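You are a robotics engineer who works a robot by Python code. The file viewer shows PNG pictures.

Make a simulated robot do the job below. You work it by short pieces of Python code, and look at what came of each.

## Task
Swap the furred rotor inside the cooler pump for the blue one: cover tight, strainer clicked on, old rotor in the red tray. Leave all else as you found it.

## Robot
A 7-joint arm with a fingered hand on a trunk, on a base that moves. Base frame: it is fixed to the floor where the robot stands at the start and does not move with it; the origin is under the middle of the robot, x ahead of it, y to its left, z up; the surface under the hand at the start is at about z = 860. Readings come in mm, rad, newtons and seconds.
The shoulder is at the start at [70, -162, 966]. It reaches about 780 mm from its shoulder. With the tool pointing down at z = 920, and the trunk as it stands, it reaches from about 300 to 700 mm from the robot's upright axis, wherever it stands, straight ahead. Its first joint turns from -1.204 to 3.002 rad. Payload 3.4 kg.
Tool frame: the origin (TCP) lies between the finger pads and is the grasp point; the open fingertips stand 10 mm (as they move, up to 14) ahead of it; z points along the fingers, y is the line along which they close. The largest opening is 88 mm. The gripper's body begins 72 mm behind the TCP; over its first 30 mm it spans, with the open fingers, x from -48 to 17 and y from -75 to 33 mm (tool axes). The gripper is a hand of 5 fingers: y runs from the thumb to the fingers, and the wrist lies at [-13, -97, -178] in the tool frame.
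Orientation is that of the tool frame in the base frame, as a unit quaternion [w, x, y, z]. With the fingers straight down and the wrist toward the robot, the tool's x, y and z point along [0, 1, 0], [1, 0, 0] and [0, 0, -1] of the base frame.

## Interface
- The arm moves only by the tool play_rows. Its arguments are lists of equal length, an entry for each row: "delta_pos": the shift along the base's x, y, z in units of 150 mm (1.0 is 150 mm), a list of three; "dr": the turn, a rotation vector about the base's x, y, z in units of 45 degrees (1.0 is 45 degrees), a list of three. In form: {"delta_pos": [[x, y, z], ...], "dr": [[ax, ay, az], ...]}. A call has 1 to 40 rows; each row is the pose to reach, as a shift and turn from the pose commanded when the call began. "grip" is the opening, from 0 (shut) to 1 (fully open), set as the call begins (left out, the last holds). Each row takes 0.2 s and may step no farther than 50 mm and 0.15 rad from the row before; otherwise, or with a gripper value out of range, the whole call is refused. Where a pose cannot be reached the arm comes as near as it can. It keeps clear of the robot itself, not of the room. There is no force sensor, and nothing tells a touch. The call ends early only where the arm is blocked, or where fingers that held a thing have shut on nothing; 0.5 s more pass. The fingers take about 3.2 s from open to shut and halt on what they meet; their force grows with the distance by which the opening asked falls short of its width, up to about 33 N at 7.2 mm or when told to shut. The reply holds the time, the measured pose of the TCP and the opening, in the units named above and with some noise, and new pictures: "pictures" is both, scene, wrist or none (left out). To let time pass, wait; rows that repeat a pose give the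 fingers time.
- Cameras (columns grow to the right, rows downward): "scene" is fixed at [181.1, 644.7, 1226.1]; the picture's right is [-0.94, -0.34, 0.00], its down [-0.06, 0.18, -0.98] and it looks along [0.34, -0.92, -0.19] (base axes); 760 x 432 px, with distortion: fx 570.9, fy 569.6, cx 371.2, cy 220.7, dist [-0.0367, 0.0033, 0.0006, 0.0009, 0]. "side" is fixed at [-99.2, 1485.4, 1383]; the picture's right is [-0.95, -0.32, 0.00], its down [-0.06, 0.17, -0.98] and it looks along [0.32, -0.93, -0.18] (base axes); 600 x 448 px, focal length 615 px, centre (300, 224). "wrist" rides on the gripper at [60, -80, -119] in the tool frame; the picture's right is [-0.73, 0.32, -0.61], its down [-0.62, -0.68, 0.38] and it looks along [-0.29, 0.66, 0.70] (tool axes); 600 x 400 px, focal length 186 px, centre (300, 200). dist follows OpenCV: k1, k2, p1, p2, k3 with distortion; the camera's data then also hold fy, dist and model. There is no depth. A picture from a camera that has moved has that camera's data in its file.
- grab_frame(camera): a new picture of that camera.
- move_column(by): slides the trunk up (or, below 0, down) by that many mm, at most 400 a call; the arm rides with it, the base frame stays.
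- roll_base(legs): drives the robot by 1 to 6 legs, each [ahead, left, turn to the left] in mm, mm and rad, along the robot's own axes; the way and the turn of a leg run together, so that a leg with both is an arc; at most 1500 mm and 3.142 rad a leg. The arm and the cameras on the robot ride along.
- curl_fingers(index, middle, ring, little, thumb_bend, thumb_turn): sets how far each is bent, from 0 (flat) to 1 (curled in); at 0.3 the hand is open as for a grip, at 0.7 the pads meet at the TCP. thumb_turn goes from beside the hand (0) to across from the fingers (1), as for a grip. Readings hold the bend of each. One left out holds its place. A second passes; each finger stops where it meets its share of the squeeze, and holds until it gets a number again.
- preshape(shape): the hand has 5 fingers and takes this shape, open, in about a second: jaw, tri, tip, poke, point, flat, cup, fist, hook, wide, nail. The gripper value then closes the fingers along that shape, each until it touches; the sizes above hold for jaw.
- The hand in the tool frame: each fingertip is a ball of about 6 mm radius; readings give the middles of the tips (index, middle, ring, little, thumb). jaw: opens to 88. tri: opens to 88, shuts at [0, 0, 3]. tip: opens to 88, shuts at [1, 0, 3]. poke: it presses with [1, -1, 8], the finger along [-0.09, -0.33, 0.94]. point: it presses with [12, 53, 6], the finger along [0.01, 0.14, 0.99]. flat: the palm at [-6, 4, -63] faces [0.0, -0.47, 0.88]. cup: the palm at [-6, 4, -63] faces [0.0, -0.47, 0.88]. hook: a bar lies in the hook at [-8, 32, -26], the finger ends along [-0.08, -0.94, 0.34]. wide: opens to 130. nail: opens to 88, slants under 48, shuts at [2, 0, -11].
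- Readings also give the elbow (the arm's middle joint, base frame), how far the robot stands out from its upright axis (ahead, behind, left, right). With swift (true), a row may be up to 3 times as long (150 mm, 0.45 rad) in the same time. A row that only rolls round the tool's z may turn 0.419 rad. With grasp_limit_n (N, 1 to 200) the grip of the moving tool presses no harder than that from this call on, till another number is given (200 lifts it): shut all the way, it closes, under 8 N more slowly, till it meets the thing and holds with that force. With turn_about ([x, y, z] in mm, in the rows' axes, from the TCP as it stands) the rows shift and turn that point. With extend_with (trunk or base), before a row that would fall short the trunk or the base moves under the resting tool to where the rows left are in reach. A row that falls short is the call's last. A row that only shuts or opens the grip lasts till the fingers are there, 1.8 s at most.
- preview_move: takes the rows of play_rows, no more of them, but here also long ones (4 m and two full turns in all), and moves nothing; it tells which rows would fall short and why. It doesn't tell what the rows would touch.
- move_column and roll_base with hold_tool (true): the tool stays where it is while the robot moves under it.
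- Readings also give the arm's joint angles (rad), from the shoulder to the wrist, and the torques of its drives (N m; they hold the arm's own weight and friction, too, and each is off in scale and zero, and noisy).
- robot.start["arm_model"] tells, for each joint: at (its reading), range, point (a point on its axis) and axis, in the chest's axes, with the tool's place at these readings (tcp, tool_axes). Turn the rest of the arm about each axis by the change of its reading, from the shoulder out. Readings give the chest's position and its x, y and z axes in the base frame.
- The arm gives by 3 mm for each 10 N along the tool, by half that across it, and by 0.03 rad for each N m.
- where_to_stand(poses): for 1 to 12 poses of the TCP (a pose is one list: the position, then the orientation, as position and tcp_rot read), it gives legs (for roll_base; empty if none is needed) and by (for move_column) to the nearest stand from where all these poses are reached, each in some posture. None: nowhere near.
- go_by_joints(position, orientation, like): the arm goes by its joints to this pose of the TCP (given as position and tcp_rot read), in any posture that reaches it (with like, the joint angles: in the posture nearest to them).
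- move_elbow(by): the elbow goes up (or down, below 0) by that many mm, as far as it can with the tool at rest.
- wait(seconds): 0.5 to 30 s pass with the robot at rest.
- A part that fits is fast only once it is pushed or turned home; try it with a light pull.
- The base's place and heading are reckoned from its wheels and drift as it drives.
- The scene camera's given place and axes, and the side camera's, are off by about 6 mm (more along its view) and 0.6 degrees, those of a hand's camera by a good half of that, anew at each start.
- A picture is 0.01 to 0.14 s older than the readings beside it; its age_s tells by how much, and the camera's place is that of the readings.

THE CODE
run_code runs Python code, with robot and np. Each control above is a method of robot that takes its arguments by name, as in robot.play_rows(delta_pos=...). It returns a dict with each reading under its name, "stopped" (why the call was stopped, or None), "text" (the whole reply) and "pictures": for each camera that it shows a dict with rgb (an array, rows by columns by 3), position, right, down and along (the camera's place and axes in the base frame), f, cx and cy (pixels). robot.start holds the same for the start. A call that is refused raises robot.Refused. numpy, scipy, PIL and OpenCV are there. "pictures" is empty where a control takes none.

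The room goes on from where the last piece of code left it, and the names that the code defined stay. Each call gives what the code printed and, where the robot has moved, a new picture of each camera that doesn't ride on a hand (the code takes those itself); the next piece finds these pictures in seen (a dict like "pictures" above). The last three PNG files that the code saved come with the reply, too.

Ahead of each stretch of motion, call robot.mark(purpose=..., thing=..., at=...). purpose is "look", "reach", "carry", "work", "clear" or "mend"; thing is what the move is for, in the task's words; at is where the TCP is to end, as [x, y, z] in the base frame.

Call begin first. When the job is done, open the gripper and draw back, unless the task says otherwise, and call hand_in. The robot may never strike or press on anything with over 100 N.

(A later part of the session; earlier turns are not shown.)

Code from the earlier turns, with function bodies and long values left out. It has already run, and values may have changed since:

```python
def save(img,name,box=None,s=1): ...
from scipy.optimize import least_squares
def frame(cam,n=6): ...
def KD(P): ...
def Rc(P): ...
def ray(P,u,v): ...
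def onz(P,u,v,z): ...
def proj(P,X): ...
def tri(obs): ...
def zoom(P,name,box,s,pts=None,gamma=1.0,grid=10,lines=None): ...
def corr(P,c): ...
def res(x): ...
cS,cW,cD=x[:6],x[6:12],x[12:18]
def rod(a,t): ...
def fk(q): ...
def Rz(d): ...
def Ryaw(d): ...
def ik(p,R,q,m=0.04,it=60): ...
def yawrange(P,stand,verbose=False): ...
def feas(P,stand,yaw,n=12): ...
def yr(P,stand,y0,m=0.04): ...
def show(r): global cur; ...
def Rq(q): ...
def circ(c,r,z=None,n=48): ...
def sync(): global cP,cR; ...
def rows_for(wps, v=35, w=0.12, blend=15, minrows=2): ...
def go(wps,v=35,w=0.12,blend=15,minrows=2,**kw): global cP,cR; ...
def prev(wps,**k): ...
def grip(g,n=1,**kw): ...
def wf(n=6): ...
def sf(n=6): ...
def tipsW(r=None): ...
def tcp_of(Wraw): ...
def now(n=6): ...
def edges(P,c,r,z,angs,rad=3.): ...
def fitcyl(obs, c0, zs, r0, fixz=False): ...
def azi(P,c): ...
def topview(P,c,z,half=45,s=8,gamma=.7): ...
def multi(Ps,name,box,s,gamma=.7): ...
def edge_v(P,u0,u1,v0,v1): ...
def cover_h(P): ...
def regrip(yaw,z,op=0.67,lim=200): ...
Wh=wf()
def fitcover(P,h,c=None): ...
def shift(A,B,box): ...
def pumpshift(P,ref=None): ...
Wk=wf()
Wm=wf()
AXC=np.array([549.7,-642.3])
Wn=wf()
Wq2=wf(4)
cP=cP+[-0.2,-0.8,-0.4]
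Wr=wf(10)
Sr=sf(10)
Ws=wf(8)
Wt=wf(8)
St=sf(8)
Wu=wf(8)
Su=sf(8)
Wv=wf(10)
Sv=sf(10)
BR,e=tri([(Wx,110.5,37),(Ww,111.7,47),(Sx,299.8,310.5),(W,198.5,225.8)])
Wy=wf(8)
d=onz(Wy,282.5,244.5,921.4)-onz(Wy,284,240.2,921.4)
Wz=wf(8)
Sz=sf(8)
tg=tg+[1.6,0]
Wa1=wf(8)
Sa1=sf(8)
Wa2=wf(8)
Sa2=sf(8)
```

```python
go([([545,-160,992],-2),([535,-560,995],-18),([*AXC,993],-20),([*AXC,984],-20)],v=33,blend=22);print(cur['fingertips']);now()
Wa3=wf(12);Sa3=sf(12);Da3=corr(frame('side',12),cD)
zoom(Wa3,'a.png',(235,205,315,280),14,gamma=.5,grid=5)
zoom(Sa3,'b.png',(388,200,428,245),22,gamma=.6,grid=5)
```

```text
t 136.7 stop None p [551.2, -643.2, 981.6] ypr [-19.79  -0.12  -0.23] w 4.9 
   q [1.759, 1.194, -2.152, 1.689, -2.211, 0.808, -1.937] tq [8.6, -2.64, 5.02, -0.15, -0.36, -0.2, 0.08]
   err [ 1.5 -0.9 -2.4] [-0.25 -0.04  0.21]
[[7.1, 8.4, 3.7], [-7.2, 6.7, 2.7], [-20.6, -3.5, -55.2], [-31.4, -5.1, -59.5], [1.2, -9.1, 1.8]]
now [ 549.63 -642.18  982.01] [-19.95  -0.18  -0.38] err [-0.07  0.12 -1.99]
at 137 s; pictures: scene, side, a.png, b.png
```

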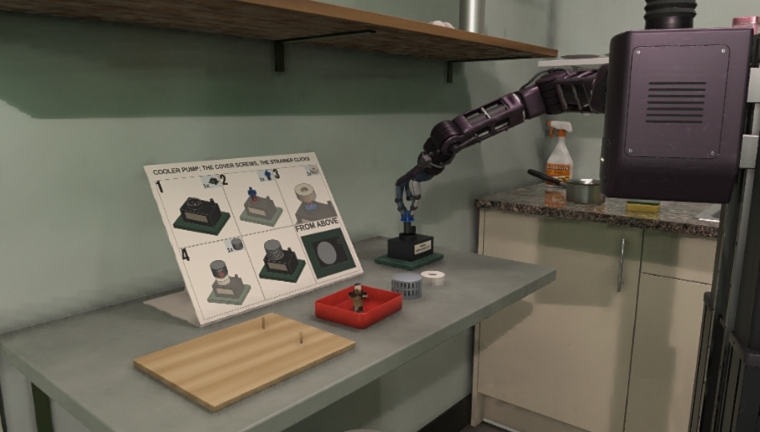

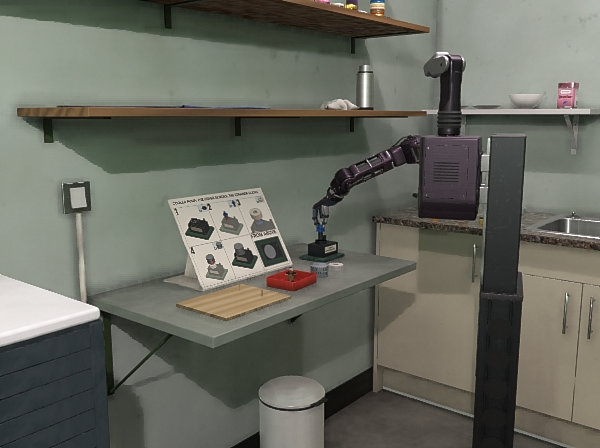

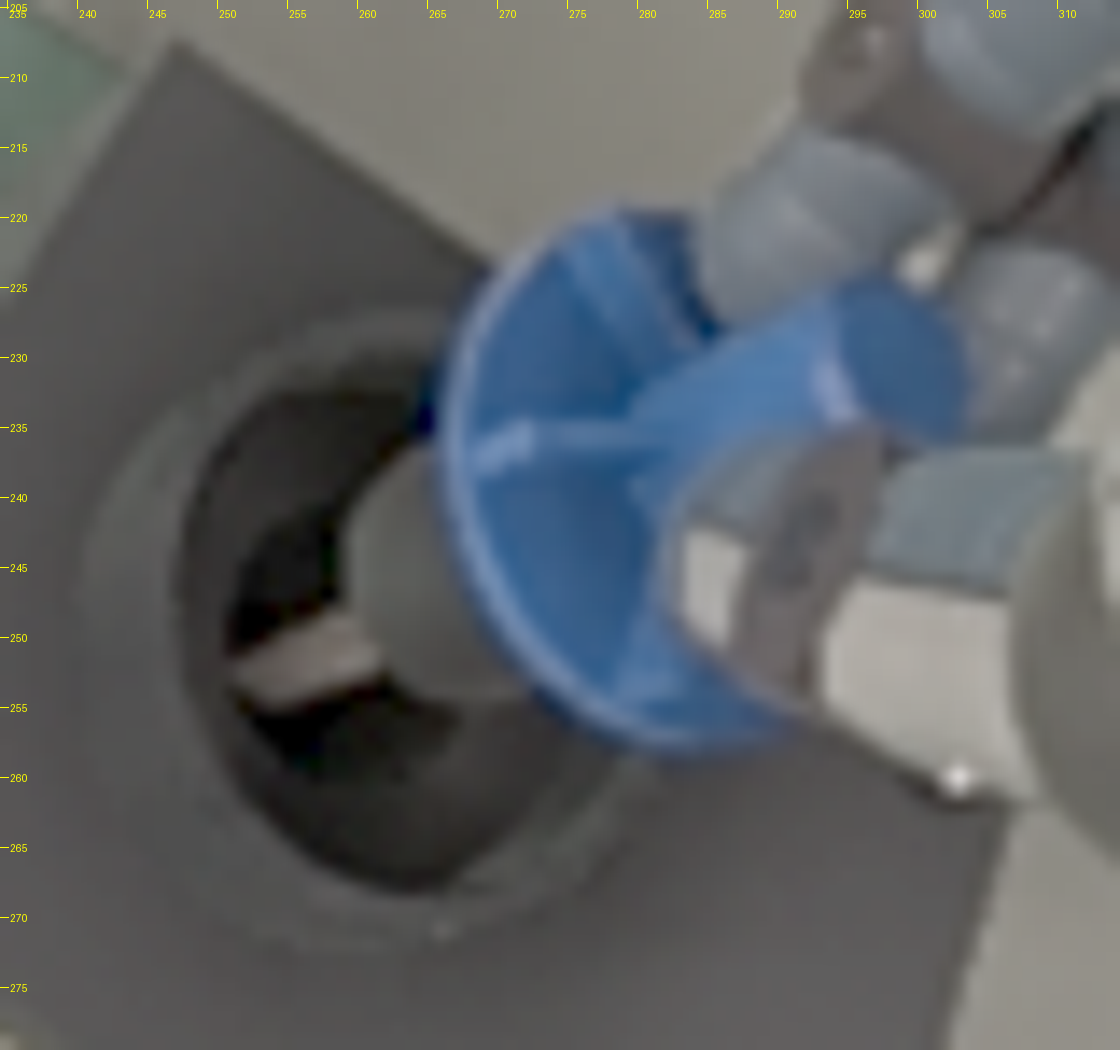

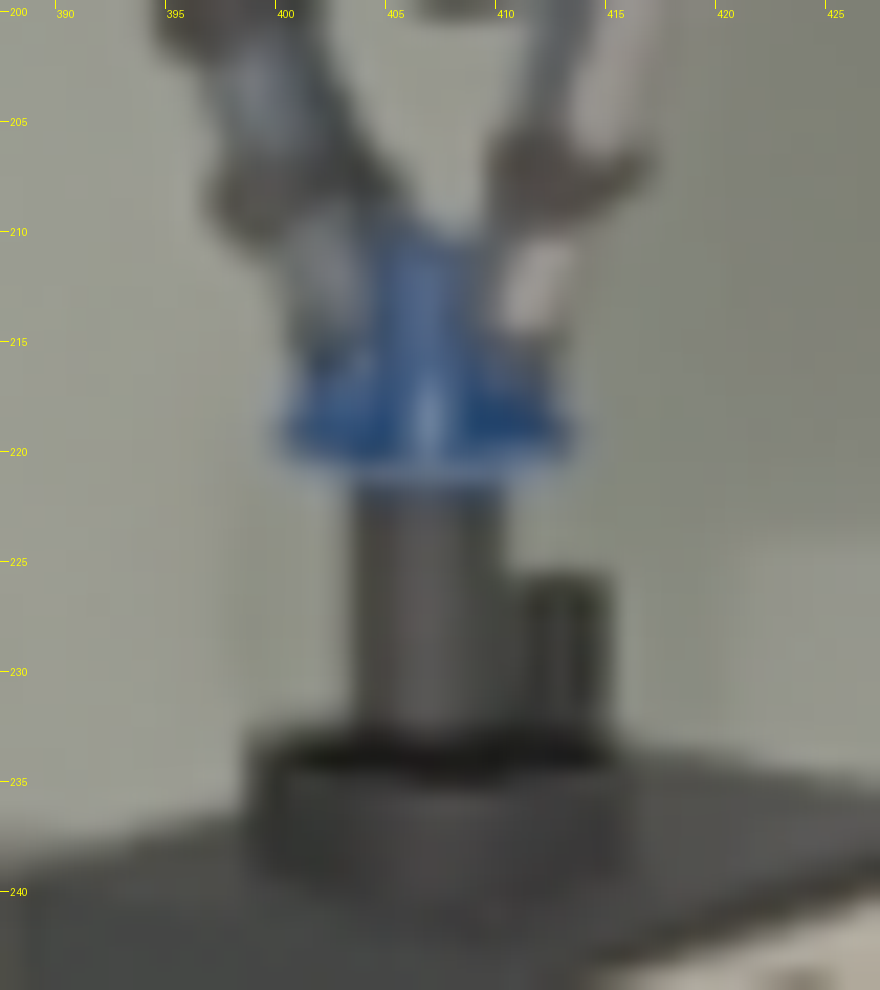

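```python
def fitfixed(P,c,r,z,angs,rads=(2.5,1.5)):
    for rad in rads:
        e=edges(P,c,r,z,azi(P,c)+angs,rad);X=np.array([onz(P,u,v,z)[:2] for u,v in e])
        s=least_squares(lambda x:np.linalg.norm(X-x,axis=1)-r,np.array(c[:2],float),loss='soft_l1',f_scale=.3);c=s.x
    return c,e,np.median(np.abs(s.fun))
def rotor_inhand(P,zt):
    p,R=tcp_of(P);out=[]
    cb,eb,m1=fitfixed(P,p,8.7,zt-52,np.arange(-70,71,6));cd,ed,m2=fitfixed(P,p,16.8,zt-21,np.arange(-85,86,6))
    return cb,cd,np.vstack([eb,ed]),m1,m2
for P,zt,pp in [(Wa1,918.03,[555.04,-95.98]),(Wa2,957.53,[554.39,-96.54]),(Wa3,982.01,[549.63,-642.18])]:
    cb,cd,e,m1,m2=rotor_inhand(P,zt);R=tcp_of(P)[1];print('bottom',(R.T@np.r_[cb-pp,0])[:2],'disc',(R.T@np.r_[cd-pp,0])[:2],m1,m2,cb,cd)
g=(Wa3['rgb'].astype(float)/255).mean(2)**2.2
sh=[]
for u in (254,255,256,257):
    vs=np.arange(245,258);w=np.clip(g[vs,u]-g[vs,u].min()-0.15*np.ptp(g[vs,u]),0,None);sh.append((u,(vs*w).sum()/w.sum()))
print(sh)
o,d=ray(Wa3,*np.mean(sh,0));nn=np.array([-d[1],d[0]]);nn/=np.linalg.norm(nn);print('across-view dir',nn,'rotor off',nn@(cb-o[:2]),'disc',nn@(cd-o[:2]))
for z in (927.5,929,930.5):
    cn,en,m=fitfixed(Wa3,AXC,18,z,np.arange(-70,71,6));print('neck',z,cn,m)
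zoom(Wa3,'a.png',(235,205,315,280),12,gamma=.5,grid=5,pts=np.vstack([e,en,sh,proj(Wa3,[*cb,930])]))
for nm,P,rows in [('new',Sa3,(222,225)),('new',Sa3,(227,231)),('old',Su,(231,232)),('stem',Sr,(228,229)),('neck',Sv,(233,235))]:
    print(nm,np.round(P['rgb'][rows[0]:rows[1],396:419].astype(float).mean((0,2))).astype(int))
```

```text
bottom [-2.09  4.14] disc [-0.53  3.04] 0.05342949579417233 0.2809433095081495 [559.17 -98.1 ] [558.08 -96.53]
bottom [-0.87  3.4 ] disc [-0.23  3.01] 0.1144857864376645 0.2124613337995207 [557.78 -97.42] [557.4  -96.78]
bottom [-0.4   2.84] disc [0.05 2.56] 0.221146208298439 0.2275761112971857 [ 552.16 -643.53] [ 552.05 -643.01]
[(254, np.float64(252.59024596613028)), (255, np.float64(252.19480222883482)), (256, np.float64(251.81948437898598)), (257, np.float64(251.53207224162264))]
across-view dir [0.84 0.54] rotor off 1.5154475064517827 disc 1.7106607777601395
neck 927.5 [ 549.66 -641.77] 0.40126280231827494
neck 929 [ 549.21 -641.23] 0.3740830790999379
neck 930.5 [ 548.78 -640.69] 0.3518831858605811
new [105 102  98  95  96  97  98  75  33  30  38  41  36  29  39  77  90  89
  87  85  85  85  85]
new [105 103  97  94  95  97  97  75  34  30  39  43  37  30  28  26  19  23
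  18  38  90  90  88]
old [108 107 106 104  96  78  58  51  49  42  49  55  39  27  31  35  49  67
  86  73  86  86  85]
stem [102  99  95  93  92  91  89  89  89  85  70  64  64  77  79  38  13  13
  10  37  89  89  87]
neck [109 110 103  56  42  27  21  19  20  21  24  25  24  22  19  14  12  12
  14  25  50  63  67]
at 137 s; pictures: a.png
```

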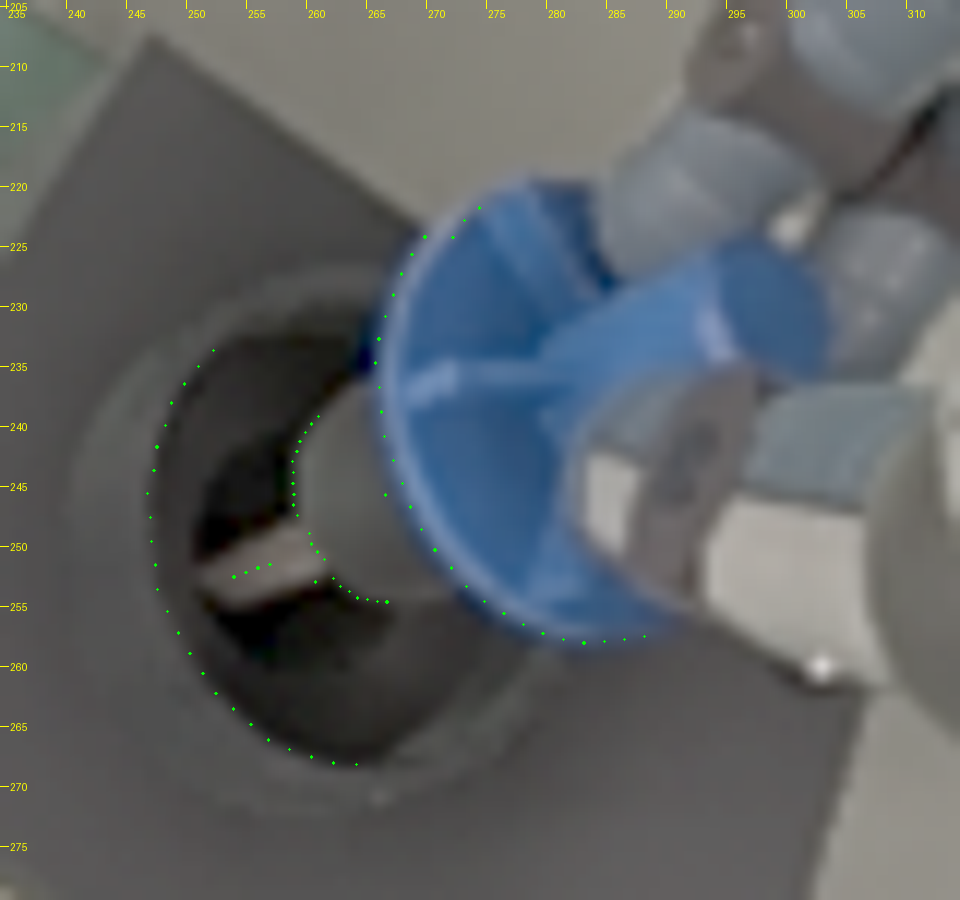

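```python
def rfit(P,ztop,c0):
    cb,eb,m1=fitfixed(P,c0,8.9,ztop-54.5,np.arange(-66,67,6),(3,2,1.5));cd,ed,m2=fitfixed(P,c0,17,ztop-23,np.r_[np.arange(-75,40,5)],(3,2,1.5))
    return cb,cd,m1,m2
for nm,P,zt,top in [('Wy',Wy,921.4,(282.5,244.5)),('Wz',Wz,921.4,(299.7,230.5)),('Wa1',Wa1,921.4,(298.7,231.3))]:
    t=onz(P,*top,zt)[:2];cb,cd,m1,m2=rfit(P,zt,t);R=tcp_of(P)[1];print(nm,t,'disc-top',(R.T@np.r_[cd-t,0])[:2],'bot-top',(R.T@np.r_[cb-t,0])[:2],m1,m2)
# heights from the scene camera
def zat(P,u,v,xy):
    o,d=ray(P,u,v);return o[2]+d[2]*np.linalg.norm(xy-o[:2])/np.linalg.norm(d[:2])
los=np.array([.279,-.96])
print('disc front bottom',zat(Sa3,407,221.8,AXC-17*los),'on board',zat(Sz,300,329.3,BR[:2]-17*np.array([.46,-.89])),'neck back',zat(Sv,407.5,232.1,AXC+21*los),'neck front inner',zat(Sa3,407.5,235.4,AXC-18*los),'old stem',zat(Sr,407,228.8,AXC))
zt=zat(Sa3,407,221.8,AXC-17*los)+921.4-zat(Sz,300,329.3,BR[:2]-17*np.array([.46,-.89]));print('top',zt)
t=onz(Wa3,298.5,231.2,zt)[:2];cb,cd,m1,m2=rfit(Wa3,zt,t);R=tcp_of(Wa3)[1];print(t,cd,cb,'disc-top',(R.T@np.r_[cd-t,0])[:2],'bot-top',(R.T@np.r_[cb-t,0])[:2])
for P in (Wr,Wu,Wv,Wa3):
    c=AXC;e=edges(P,c,18,928.5,azi(P,c)+np.arange(-90,91,5),2.5);print(fitcyl([(P,0,e)],c,[928.5],18,True),fitfixed(P,c,18,928.5,np.arange(-70,71,6))[0],tcp_of(P)[0])
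```

```text
Wy [558.98 -98.12] disc-top [-1.25 -0.3 ] bot-top [-1.41  1.34] 0.10388202469520635 0.38319272262118886
Wz [557.82 -97.55] disc-top [-1.02  0.33] bot-top [-1.26  2.18] 0.015838176391241632 0.363830466335731
Wa1 [557.57 -95.65] disc-top [-0.94 -0.35] bot-top [-2.24  1.73] 0.09505994530193007 0.33746886966779854
disc front bottom 961.1308861526074 on board 897.7709367622926 neck back 928.0323924629704 neck front inner 928.5119592343851 old stem 940.665721784743
top 984.7599493903147
[ 552.46 -642.95] [ 552.39 -642.62] [ 552.24 -643.66] disc-top [ 0.28 -0.18] bot-top [-0.75  0.04]
(array([ 550.79, -643.02,   18.43]), np.float64(0.5107574072369214)) [ 550.04 -642.97] [ 550.44 -642.74  961.69]
(array([ 549.11, -642.04,   18.2 ]), np.float64(0.203270234582817)) [ 548.44 -642.13] [ 548.26 -644.07  955.84]
(array([ 550.83, -642.28,   19.06]), np.float64(0.17508849281477978)) [ 550.2 -641.2] [ 549.17 -642.07  997.87]
(array([ 549.75, -642.33,   18.9 ]), np.float64(0.3603351583879366)) [ 549.42 -641.37] [ 550.09 -643.02  981.74]
at 137 s; pictures: none, as the robot has not moved
```

```python
IN=AXC+[-1.3,-0.1]
go([([*IN,977],-20)],v=3);now()
def align():
    P=wf(10);Sx=sf(10);zt=tcp_of(P)[0][2]+3
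    cb,eb,m=fitfixed(P,AXC+[1,-1],8.9,zt-54.5,np.arange(-66,67,6),(2.5,1.5));cd,ed,m2=fitfixed(P,AXC+[1,0],17,zt-23,np.arange(-75,76,5),(2.5,1.5))
    c=AXC;e=edges(P,c,18.5,928.5,azi(P,c)+np.arange(-80,91,5),2.5);cn=fitcyl([(P,0,e)],c,[928.5],18,True)[0]
    print('bottom',cb,'disc',cd,'neck',cn,'across',nn@(cb-cn[:2]),nn@(cd-cn[:2]))
    print(np.round(Sx['rgb'][227:231,400:414].astype(float).mean((0,2))).astype(int))
    return P,Sx
Wa4,Sa4=align()
zoom(Wa4,'a.png',(235,205,315,280),12,gamma=.5,grid=5)
zoom(Sa4,'b.png',(388,200,428,245),18,gamma=.6,grid=5)
```

```text
t 137.7 stop None p [548.3, -641.7, 977.6] ypr [-19.79  -0.12  -0.23] w 4.9 
   q [1.745, 1.194, -2.152, 1.695, -2.231, 0.803, -1.918] tq [8.76, -1.46, 4.69, 0.02, -0.36, -0.29, 0.1]
   err [-0.1  0.7  0.6] [-0.25 -0.04  0.21]
now [ 546.96 -641.32  976.09] [-19.9   -0.16  -0.27] err [-1.44  1.08 -0.91]
bottom [ 549.46 -642.61] disc [ 549.54 -641.63] neck [ 548.92 -642.85   19.16] across 0.5904482120876972 1.1864809961772191
[95 97 98 97 42 27 37 44 43 36 30 23 14 16]
at 138 s; pictures: scene, side, a.png, b.png
```

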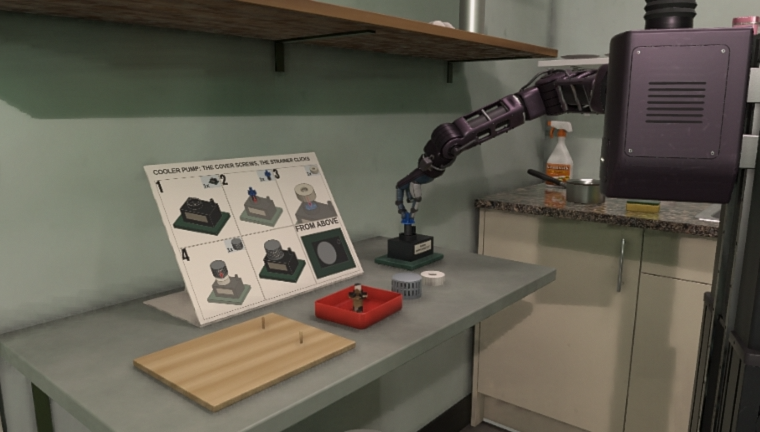

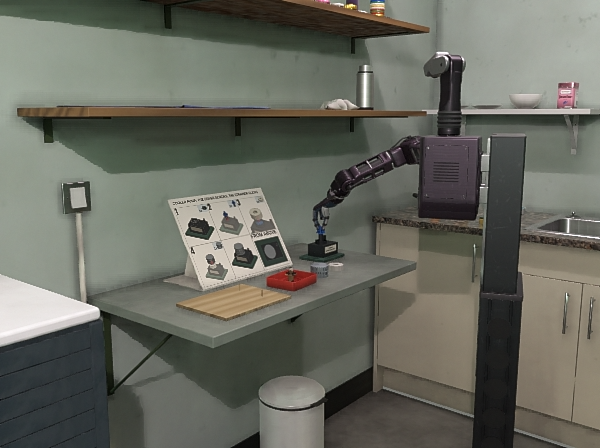

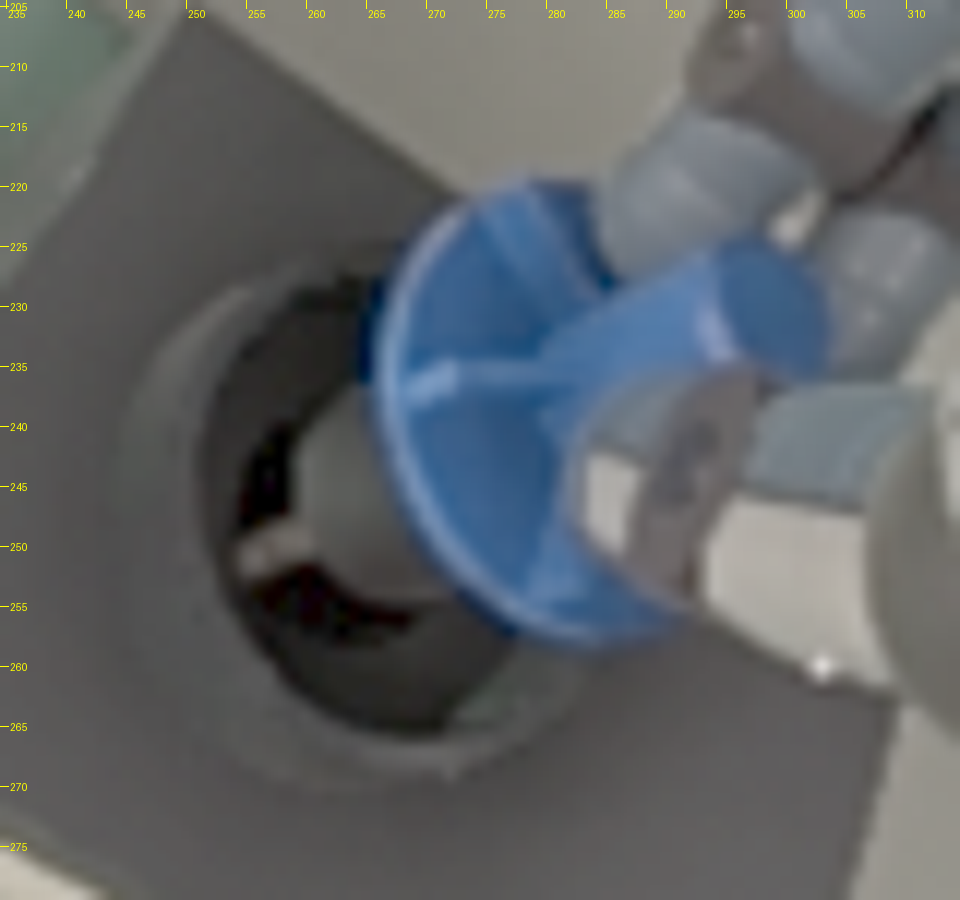

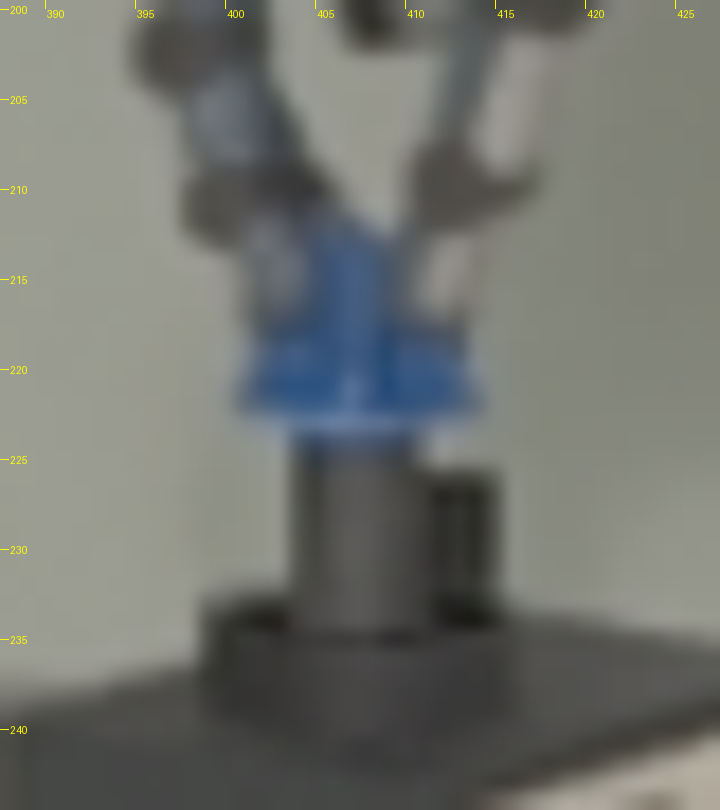

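```python
IN=IN+[-0.5,-0.5]
robot.mark(purpose='work',thing='blue rotor',at=[*IN,936])
go([([*IN,975],-20),([*IN,964],-20)],v=2.5,blend=1);print(cur['fingertips']);now()
Wa5=wf(8);Sa5=sf(8)
multi([Wa4,Wa5],'a.png',(240,205,315,280),11,gamma=.5)
multi([Sa4,Sa5],'b.png',(388,200,428,245),16,gamma=.6)
```

```text
t 139.2 stop None p [546.9, -642.8, 964.2] ypr [-19.79  -0.12  -0.23] w 4.9 
   q [1.714, 1.187, -2.154, 1.682, -2.26, 0.778, -1.892] tq [8.57, -2.06, 4.68, -0.14, -0.26, -0.25, 0.09]
   err [-1.   0.1  0.2] [-0.25 -0.04  0.21]
[[7.1, 8.4, 3.7], [-7.2, 6.7, 2.7], [-20.6, -3.5, -55.2], [-31.4, -5.1, -59.5], [1.2, -9.1, 1.8]]
now [ 547.61 -641.69  964.03] [-19.95  -0.25  -0.2 ] err [-0.29  1.21  0.03]
at 139 s; pictures: scene, side, a.png, b.png
```

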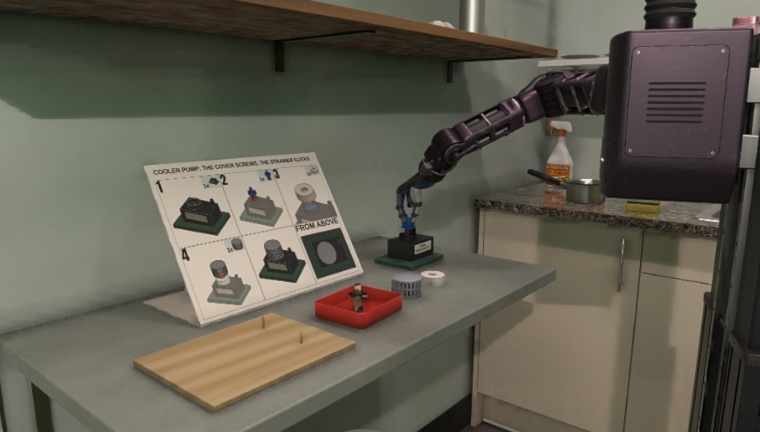

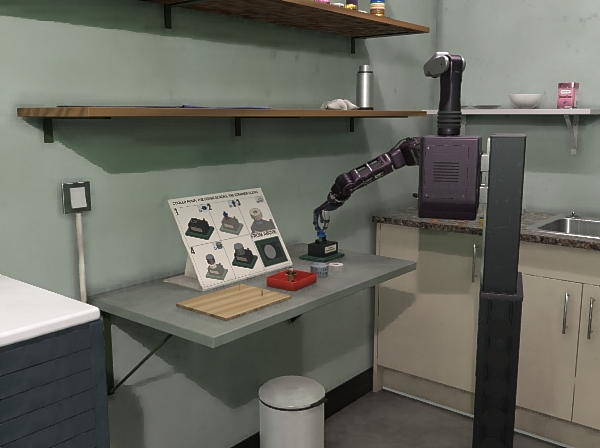

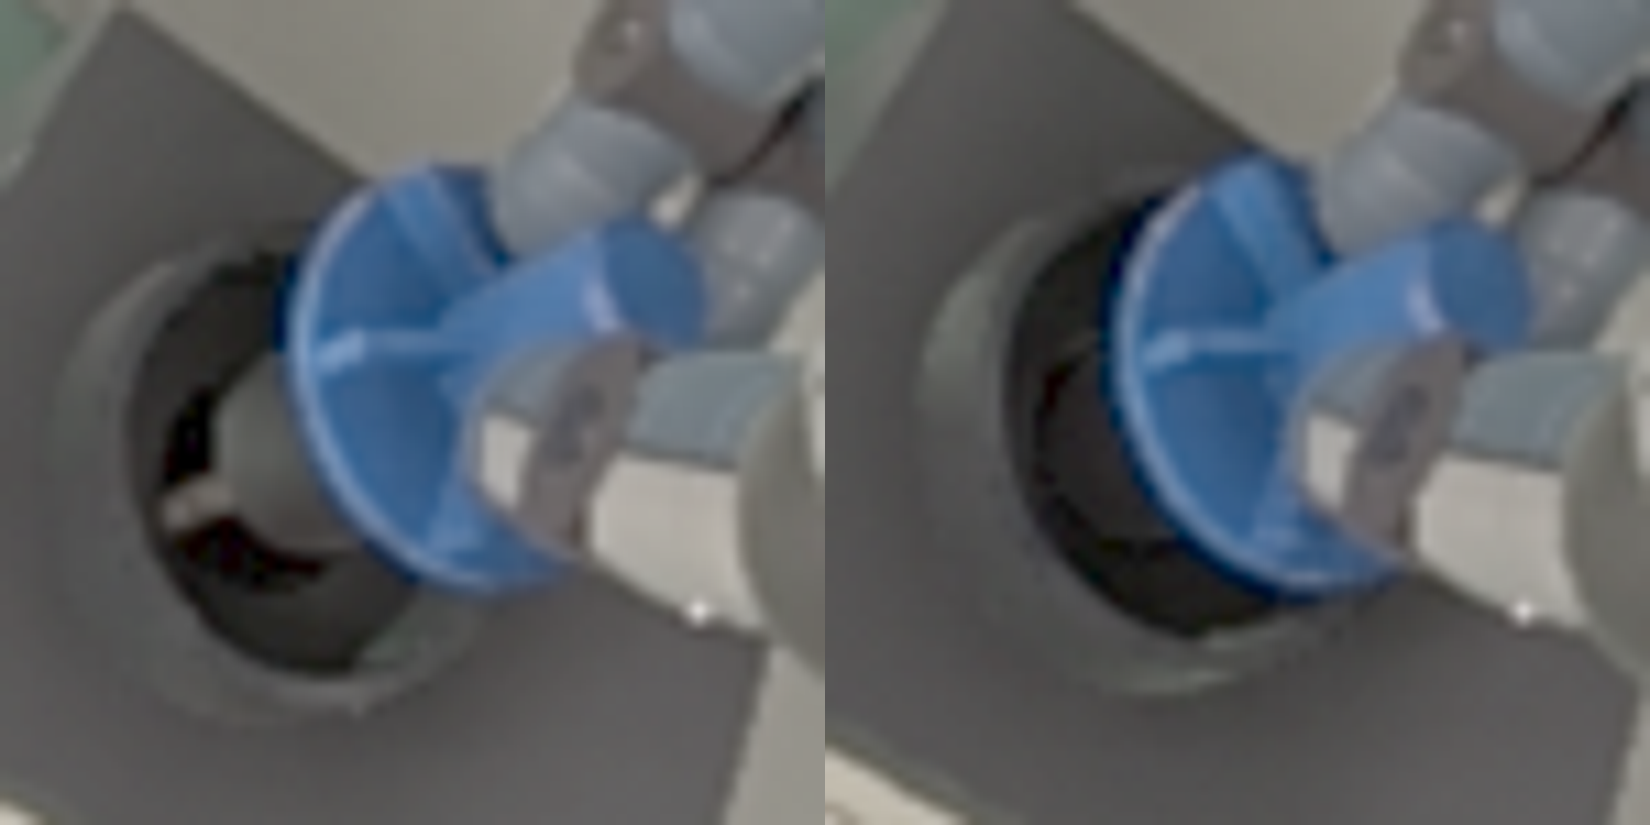

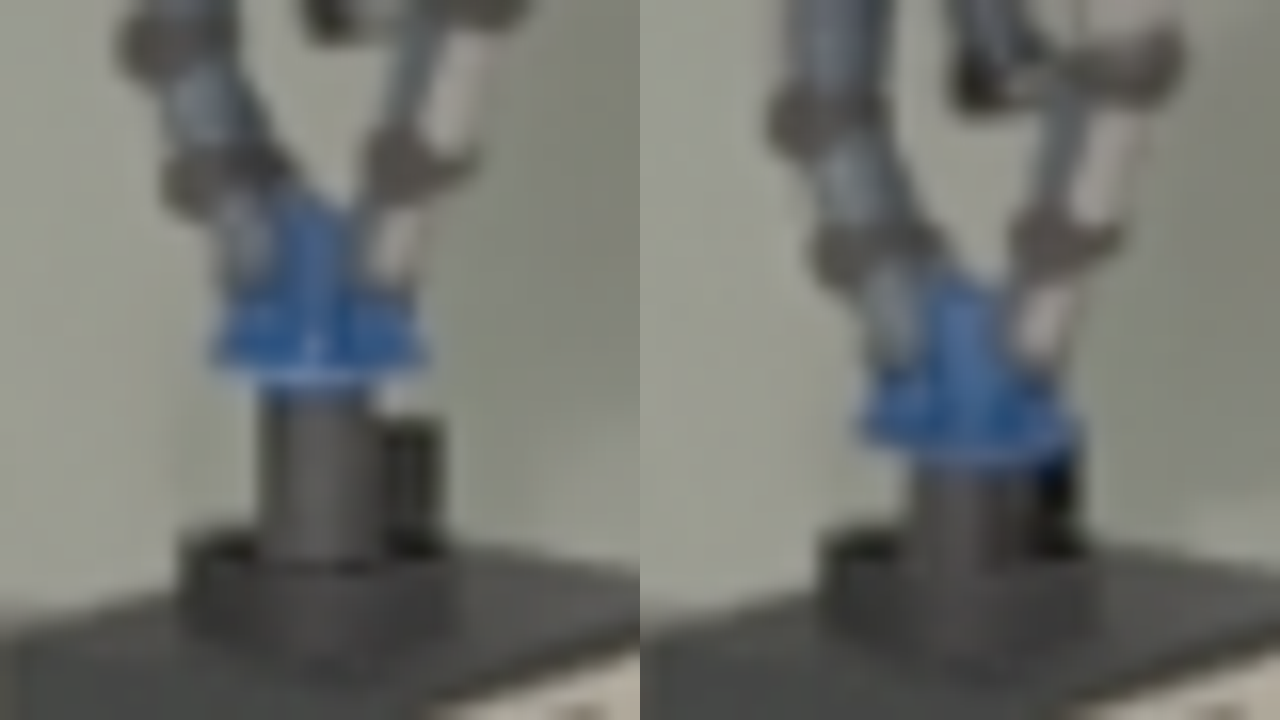

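```python
IN=IN+[0.5,0]
go([([*IN,935.5],-20)],v=4);print(cur['fingertips']);now()
Wa6=wf(8);Sa6=sf(8)
multi([Wa5,Wa6,Wt],'a.png',(250,190,325,280),8,gamma=.5)
multi([Sa6,St],'b.png',(388,200,428,245),16,gamma=.6)
```

```text
t 141.5 stop None p [548.4, -642.7, 937.3] ypr [-19.79  -0.28  -0.2 ] w 3.7 
   q [1.628, 1.155, -2.15, 1.635, -2.328, 0.721, -1.822] tq [7.46, -1.23, 3.45, -0.56, -0.08, -0.12, -0.02]
   err [-0.   0.2  1.8] [-0.28 -0.2   0.21]
[[7.8, 8.4, 3.5], [-8.3, 7.0, 4.4], [-20.6, -3.5, -55.2], [-31.4, -5.1, -59.5], [0.1, -7.7, 2.5]]
now [ 547.56 -643.21  936.75] [-19.9   -0.43  -0.17] err [-0.84 -0.31  1.25]
at 142 s; pictures: scene, side, a.png, b.png
```

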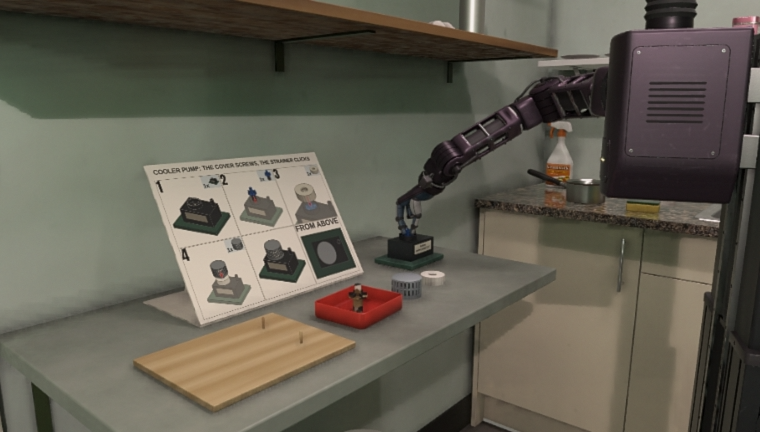

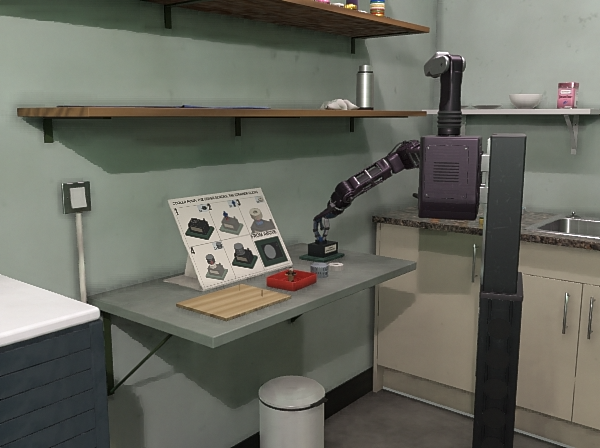

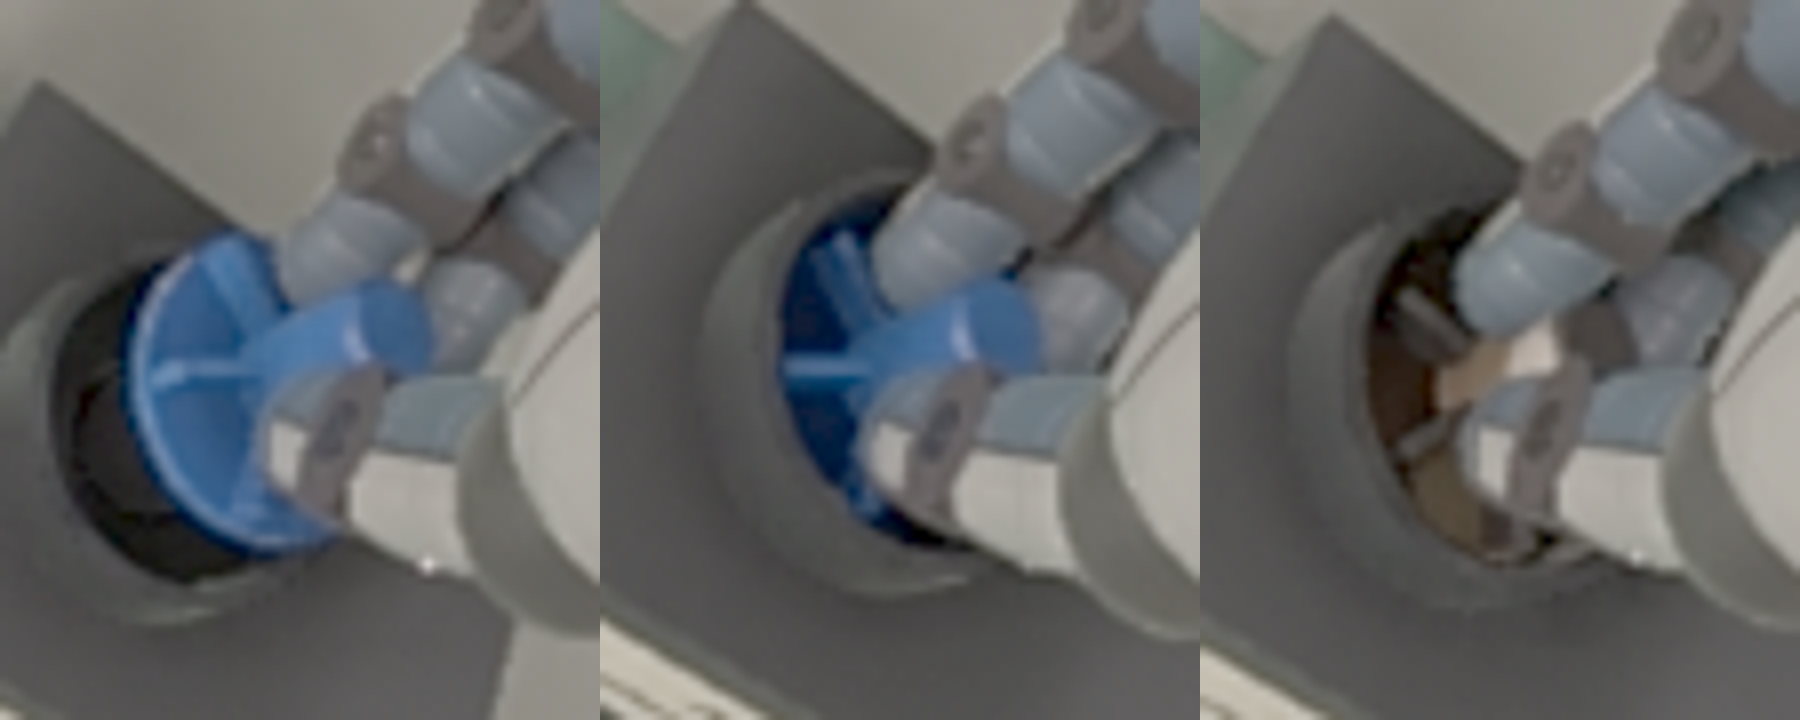

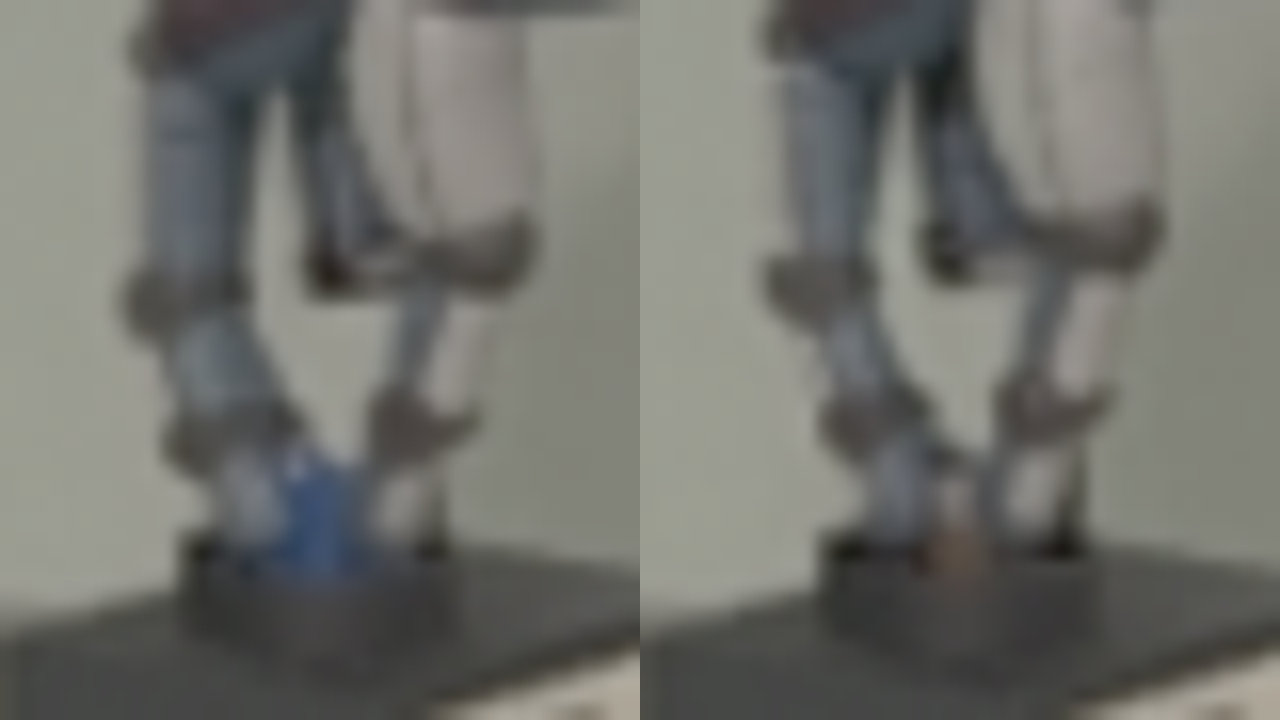

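```python
robot.mark(purpose='clear',thing='blue rotor',at=[*AXC,960])
go([([*IN,937.8],-20)],minrows=3,grip=0.2);print(cur['fingertips'])
go([([*AXC,960],-20)],v=14,grip=0.35);now()
Wa7=wf(10);Sa7=sf(12);pumpshift(Sa7)
multi([Wr,Wa7],'a.png',(240,195,315,280),11,gamma=.5)
multi([Sr,Sa7],'b.png',(392,215,424,245),24,gamma=.6)
```

```text
t 143.3 stop None p [548.5, -643.0, 936.8] ypr [-19.79  -0.03  -0.16] w 16.5 
   q [1.63, 1.155, -2.15, 1.635, -2.325, 0.723, -1.826] tq [9.5, -0.93, 4.46, -0.29, -0.2, -0.1, 0.05]
   err [ 0.1 -0.1 -1. ] [-0.16  0.03  0.21]
[[7.0, 12.9, 3.1], [-8.4, 12.9, 2.1], [-22.0, -5.8, -48.9], [-31.2, -7.3, -54.5], [0.1, -12.2, 1.9]]
t 144.5 stop None p [550.5, -641.9, 959.9] ypr [-19.79  -0.12  -0.23] w 32.4 
   q [1.686, 1.176, -2.136, 1.667, -2.269, 0.771, -1.885] tq [9.42, -1.84, 4.49, -0.77, -0.18, -0.15, -0.03]
   err [ 0.8  0.4 -0.1] [-0.25 -0.04  0.21]
now [ 549.77 -642.14  959.62] [-20.04  -0.21  -0.25] err [ 0.07  0.16 -0.38]
pump px shift L,label,R [ 0.54 -0.01] [ 0.58 -0.09] [ 0.27 -0.09]
at 144 s; pictures: scene, side, a.png, b.png
```

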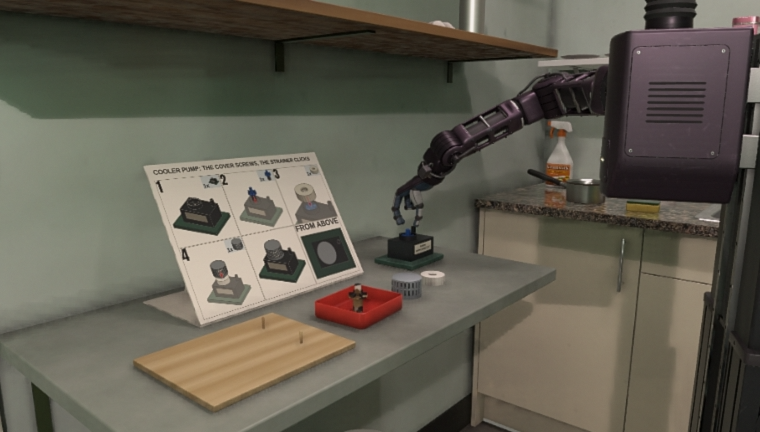

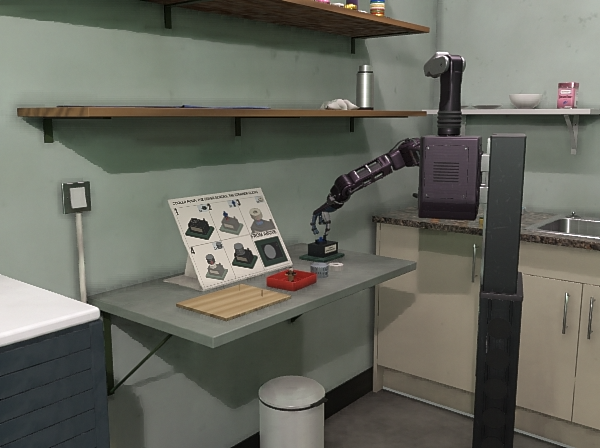

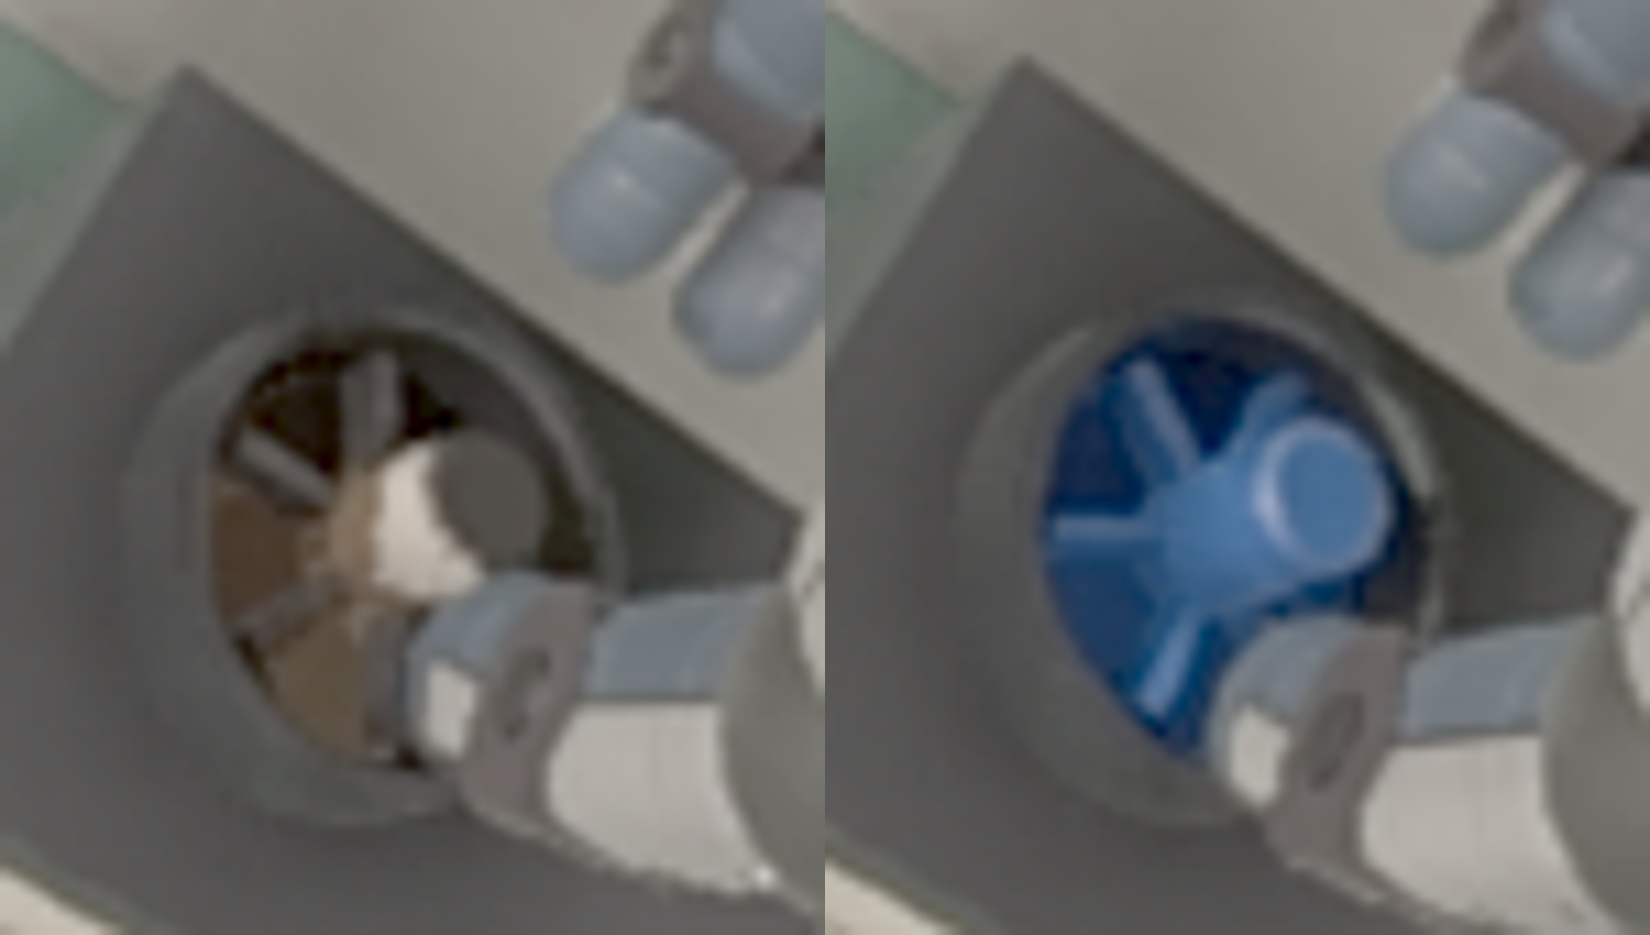

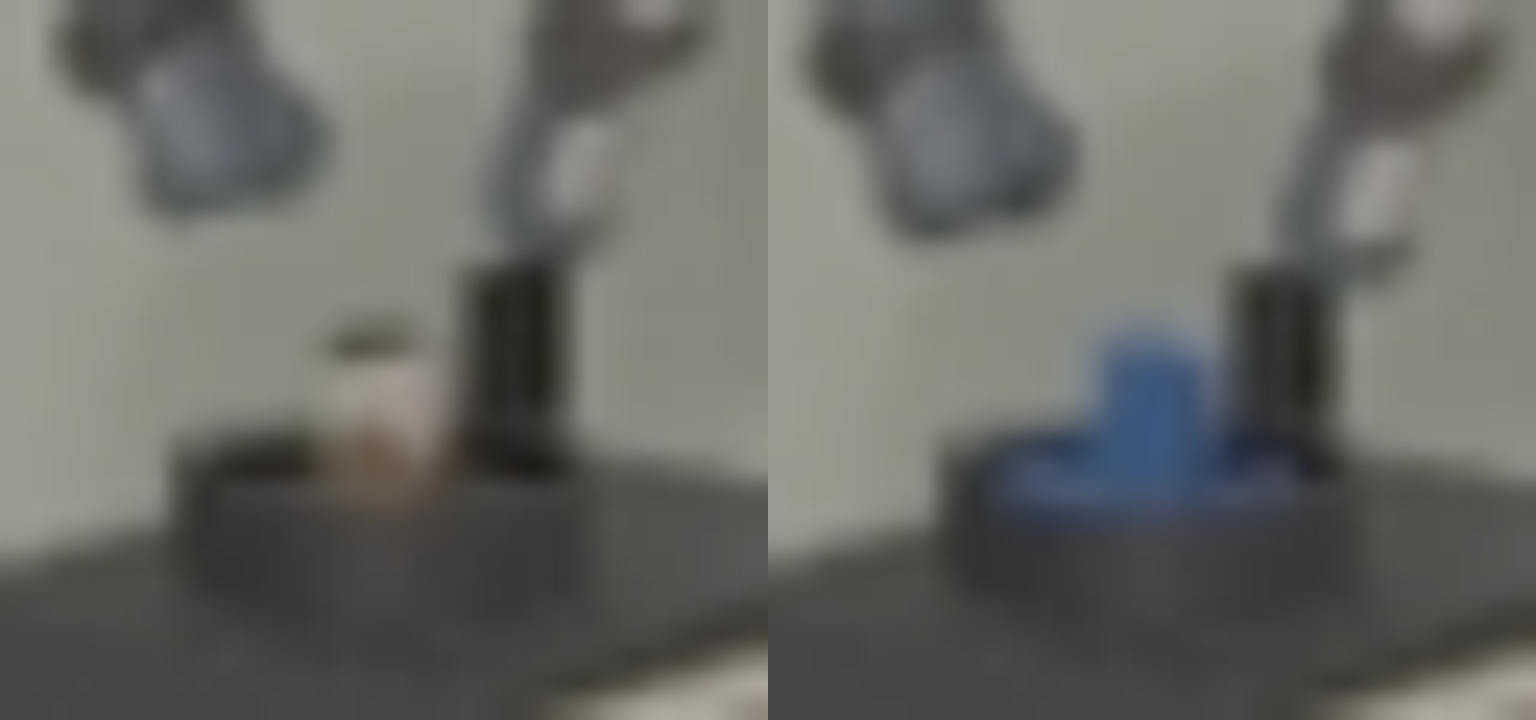

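```python
PC=np.array([454.3,-506.2])
robot.mark(purpose='reach',thing='cover',at=[*PC,873])
go([([500,-570,965],-10),([*PC,925],0),([*PC,895],0)],v=26,blend=25,grip=0.75);p,_=now()
Wb1=wf(6);f=fitcover(Wb1,859.5-916.6,PC);print(f,f[0][:2]-p[:2],cur['fingertips'])
for P,h in [(Wh,4.4),(Wk,5.4),(Wm,6.4),(Wn,9.8)]:
    pp=tcp_of(corr(P,-cW))[0];print('ref',fitcover(P,h)[0][:2]-pp[:2])
multi([Wq2,Wb1],'a.png',(225,175,345,300),6)
```

```text
t 147.1 stop None p [455.1, -508.4, 894.8] ypr [-0.32 -0.24  0.08] w 65.4 
   q [1.381, 1.166, -2.079, 2.094, -2.805, 0.867, -1.588] tq [7.41, 0.9, 3.81, 1.09, -0.28, -0.04, 0.08]
   err [ 0.8 -2.2 -0.2] [ 0.08 -0.24 -0.32]
now [ 453.2  -506.78  893.72] [-0.34 -0.35  0.13] err [-1.1  -0.58 -1.28]
(array([ 452.99, -504.92,   25.38]), np.float64(0.17)) [-0.21  1.86] [[6.3, 38.7, 4.5], [-6.2, 38.6, 3.4], [-21.6, -6.5, -47.5], [-30.7, -7.0, -51.9], [-0.2, -39.6, 2.0]]
ref [ 0.74 -0.38]
ref [1.22 0.42]
ref [0.69 0.23]
ref [1.12 0.07]
at 147 s; pictures: scene, side, a.png
```

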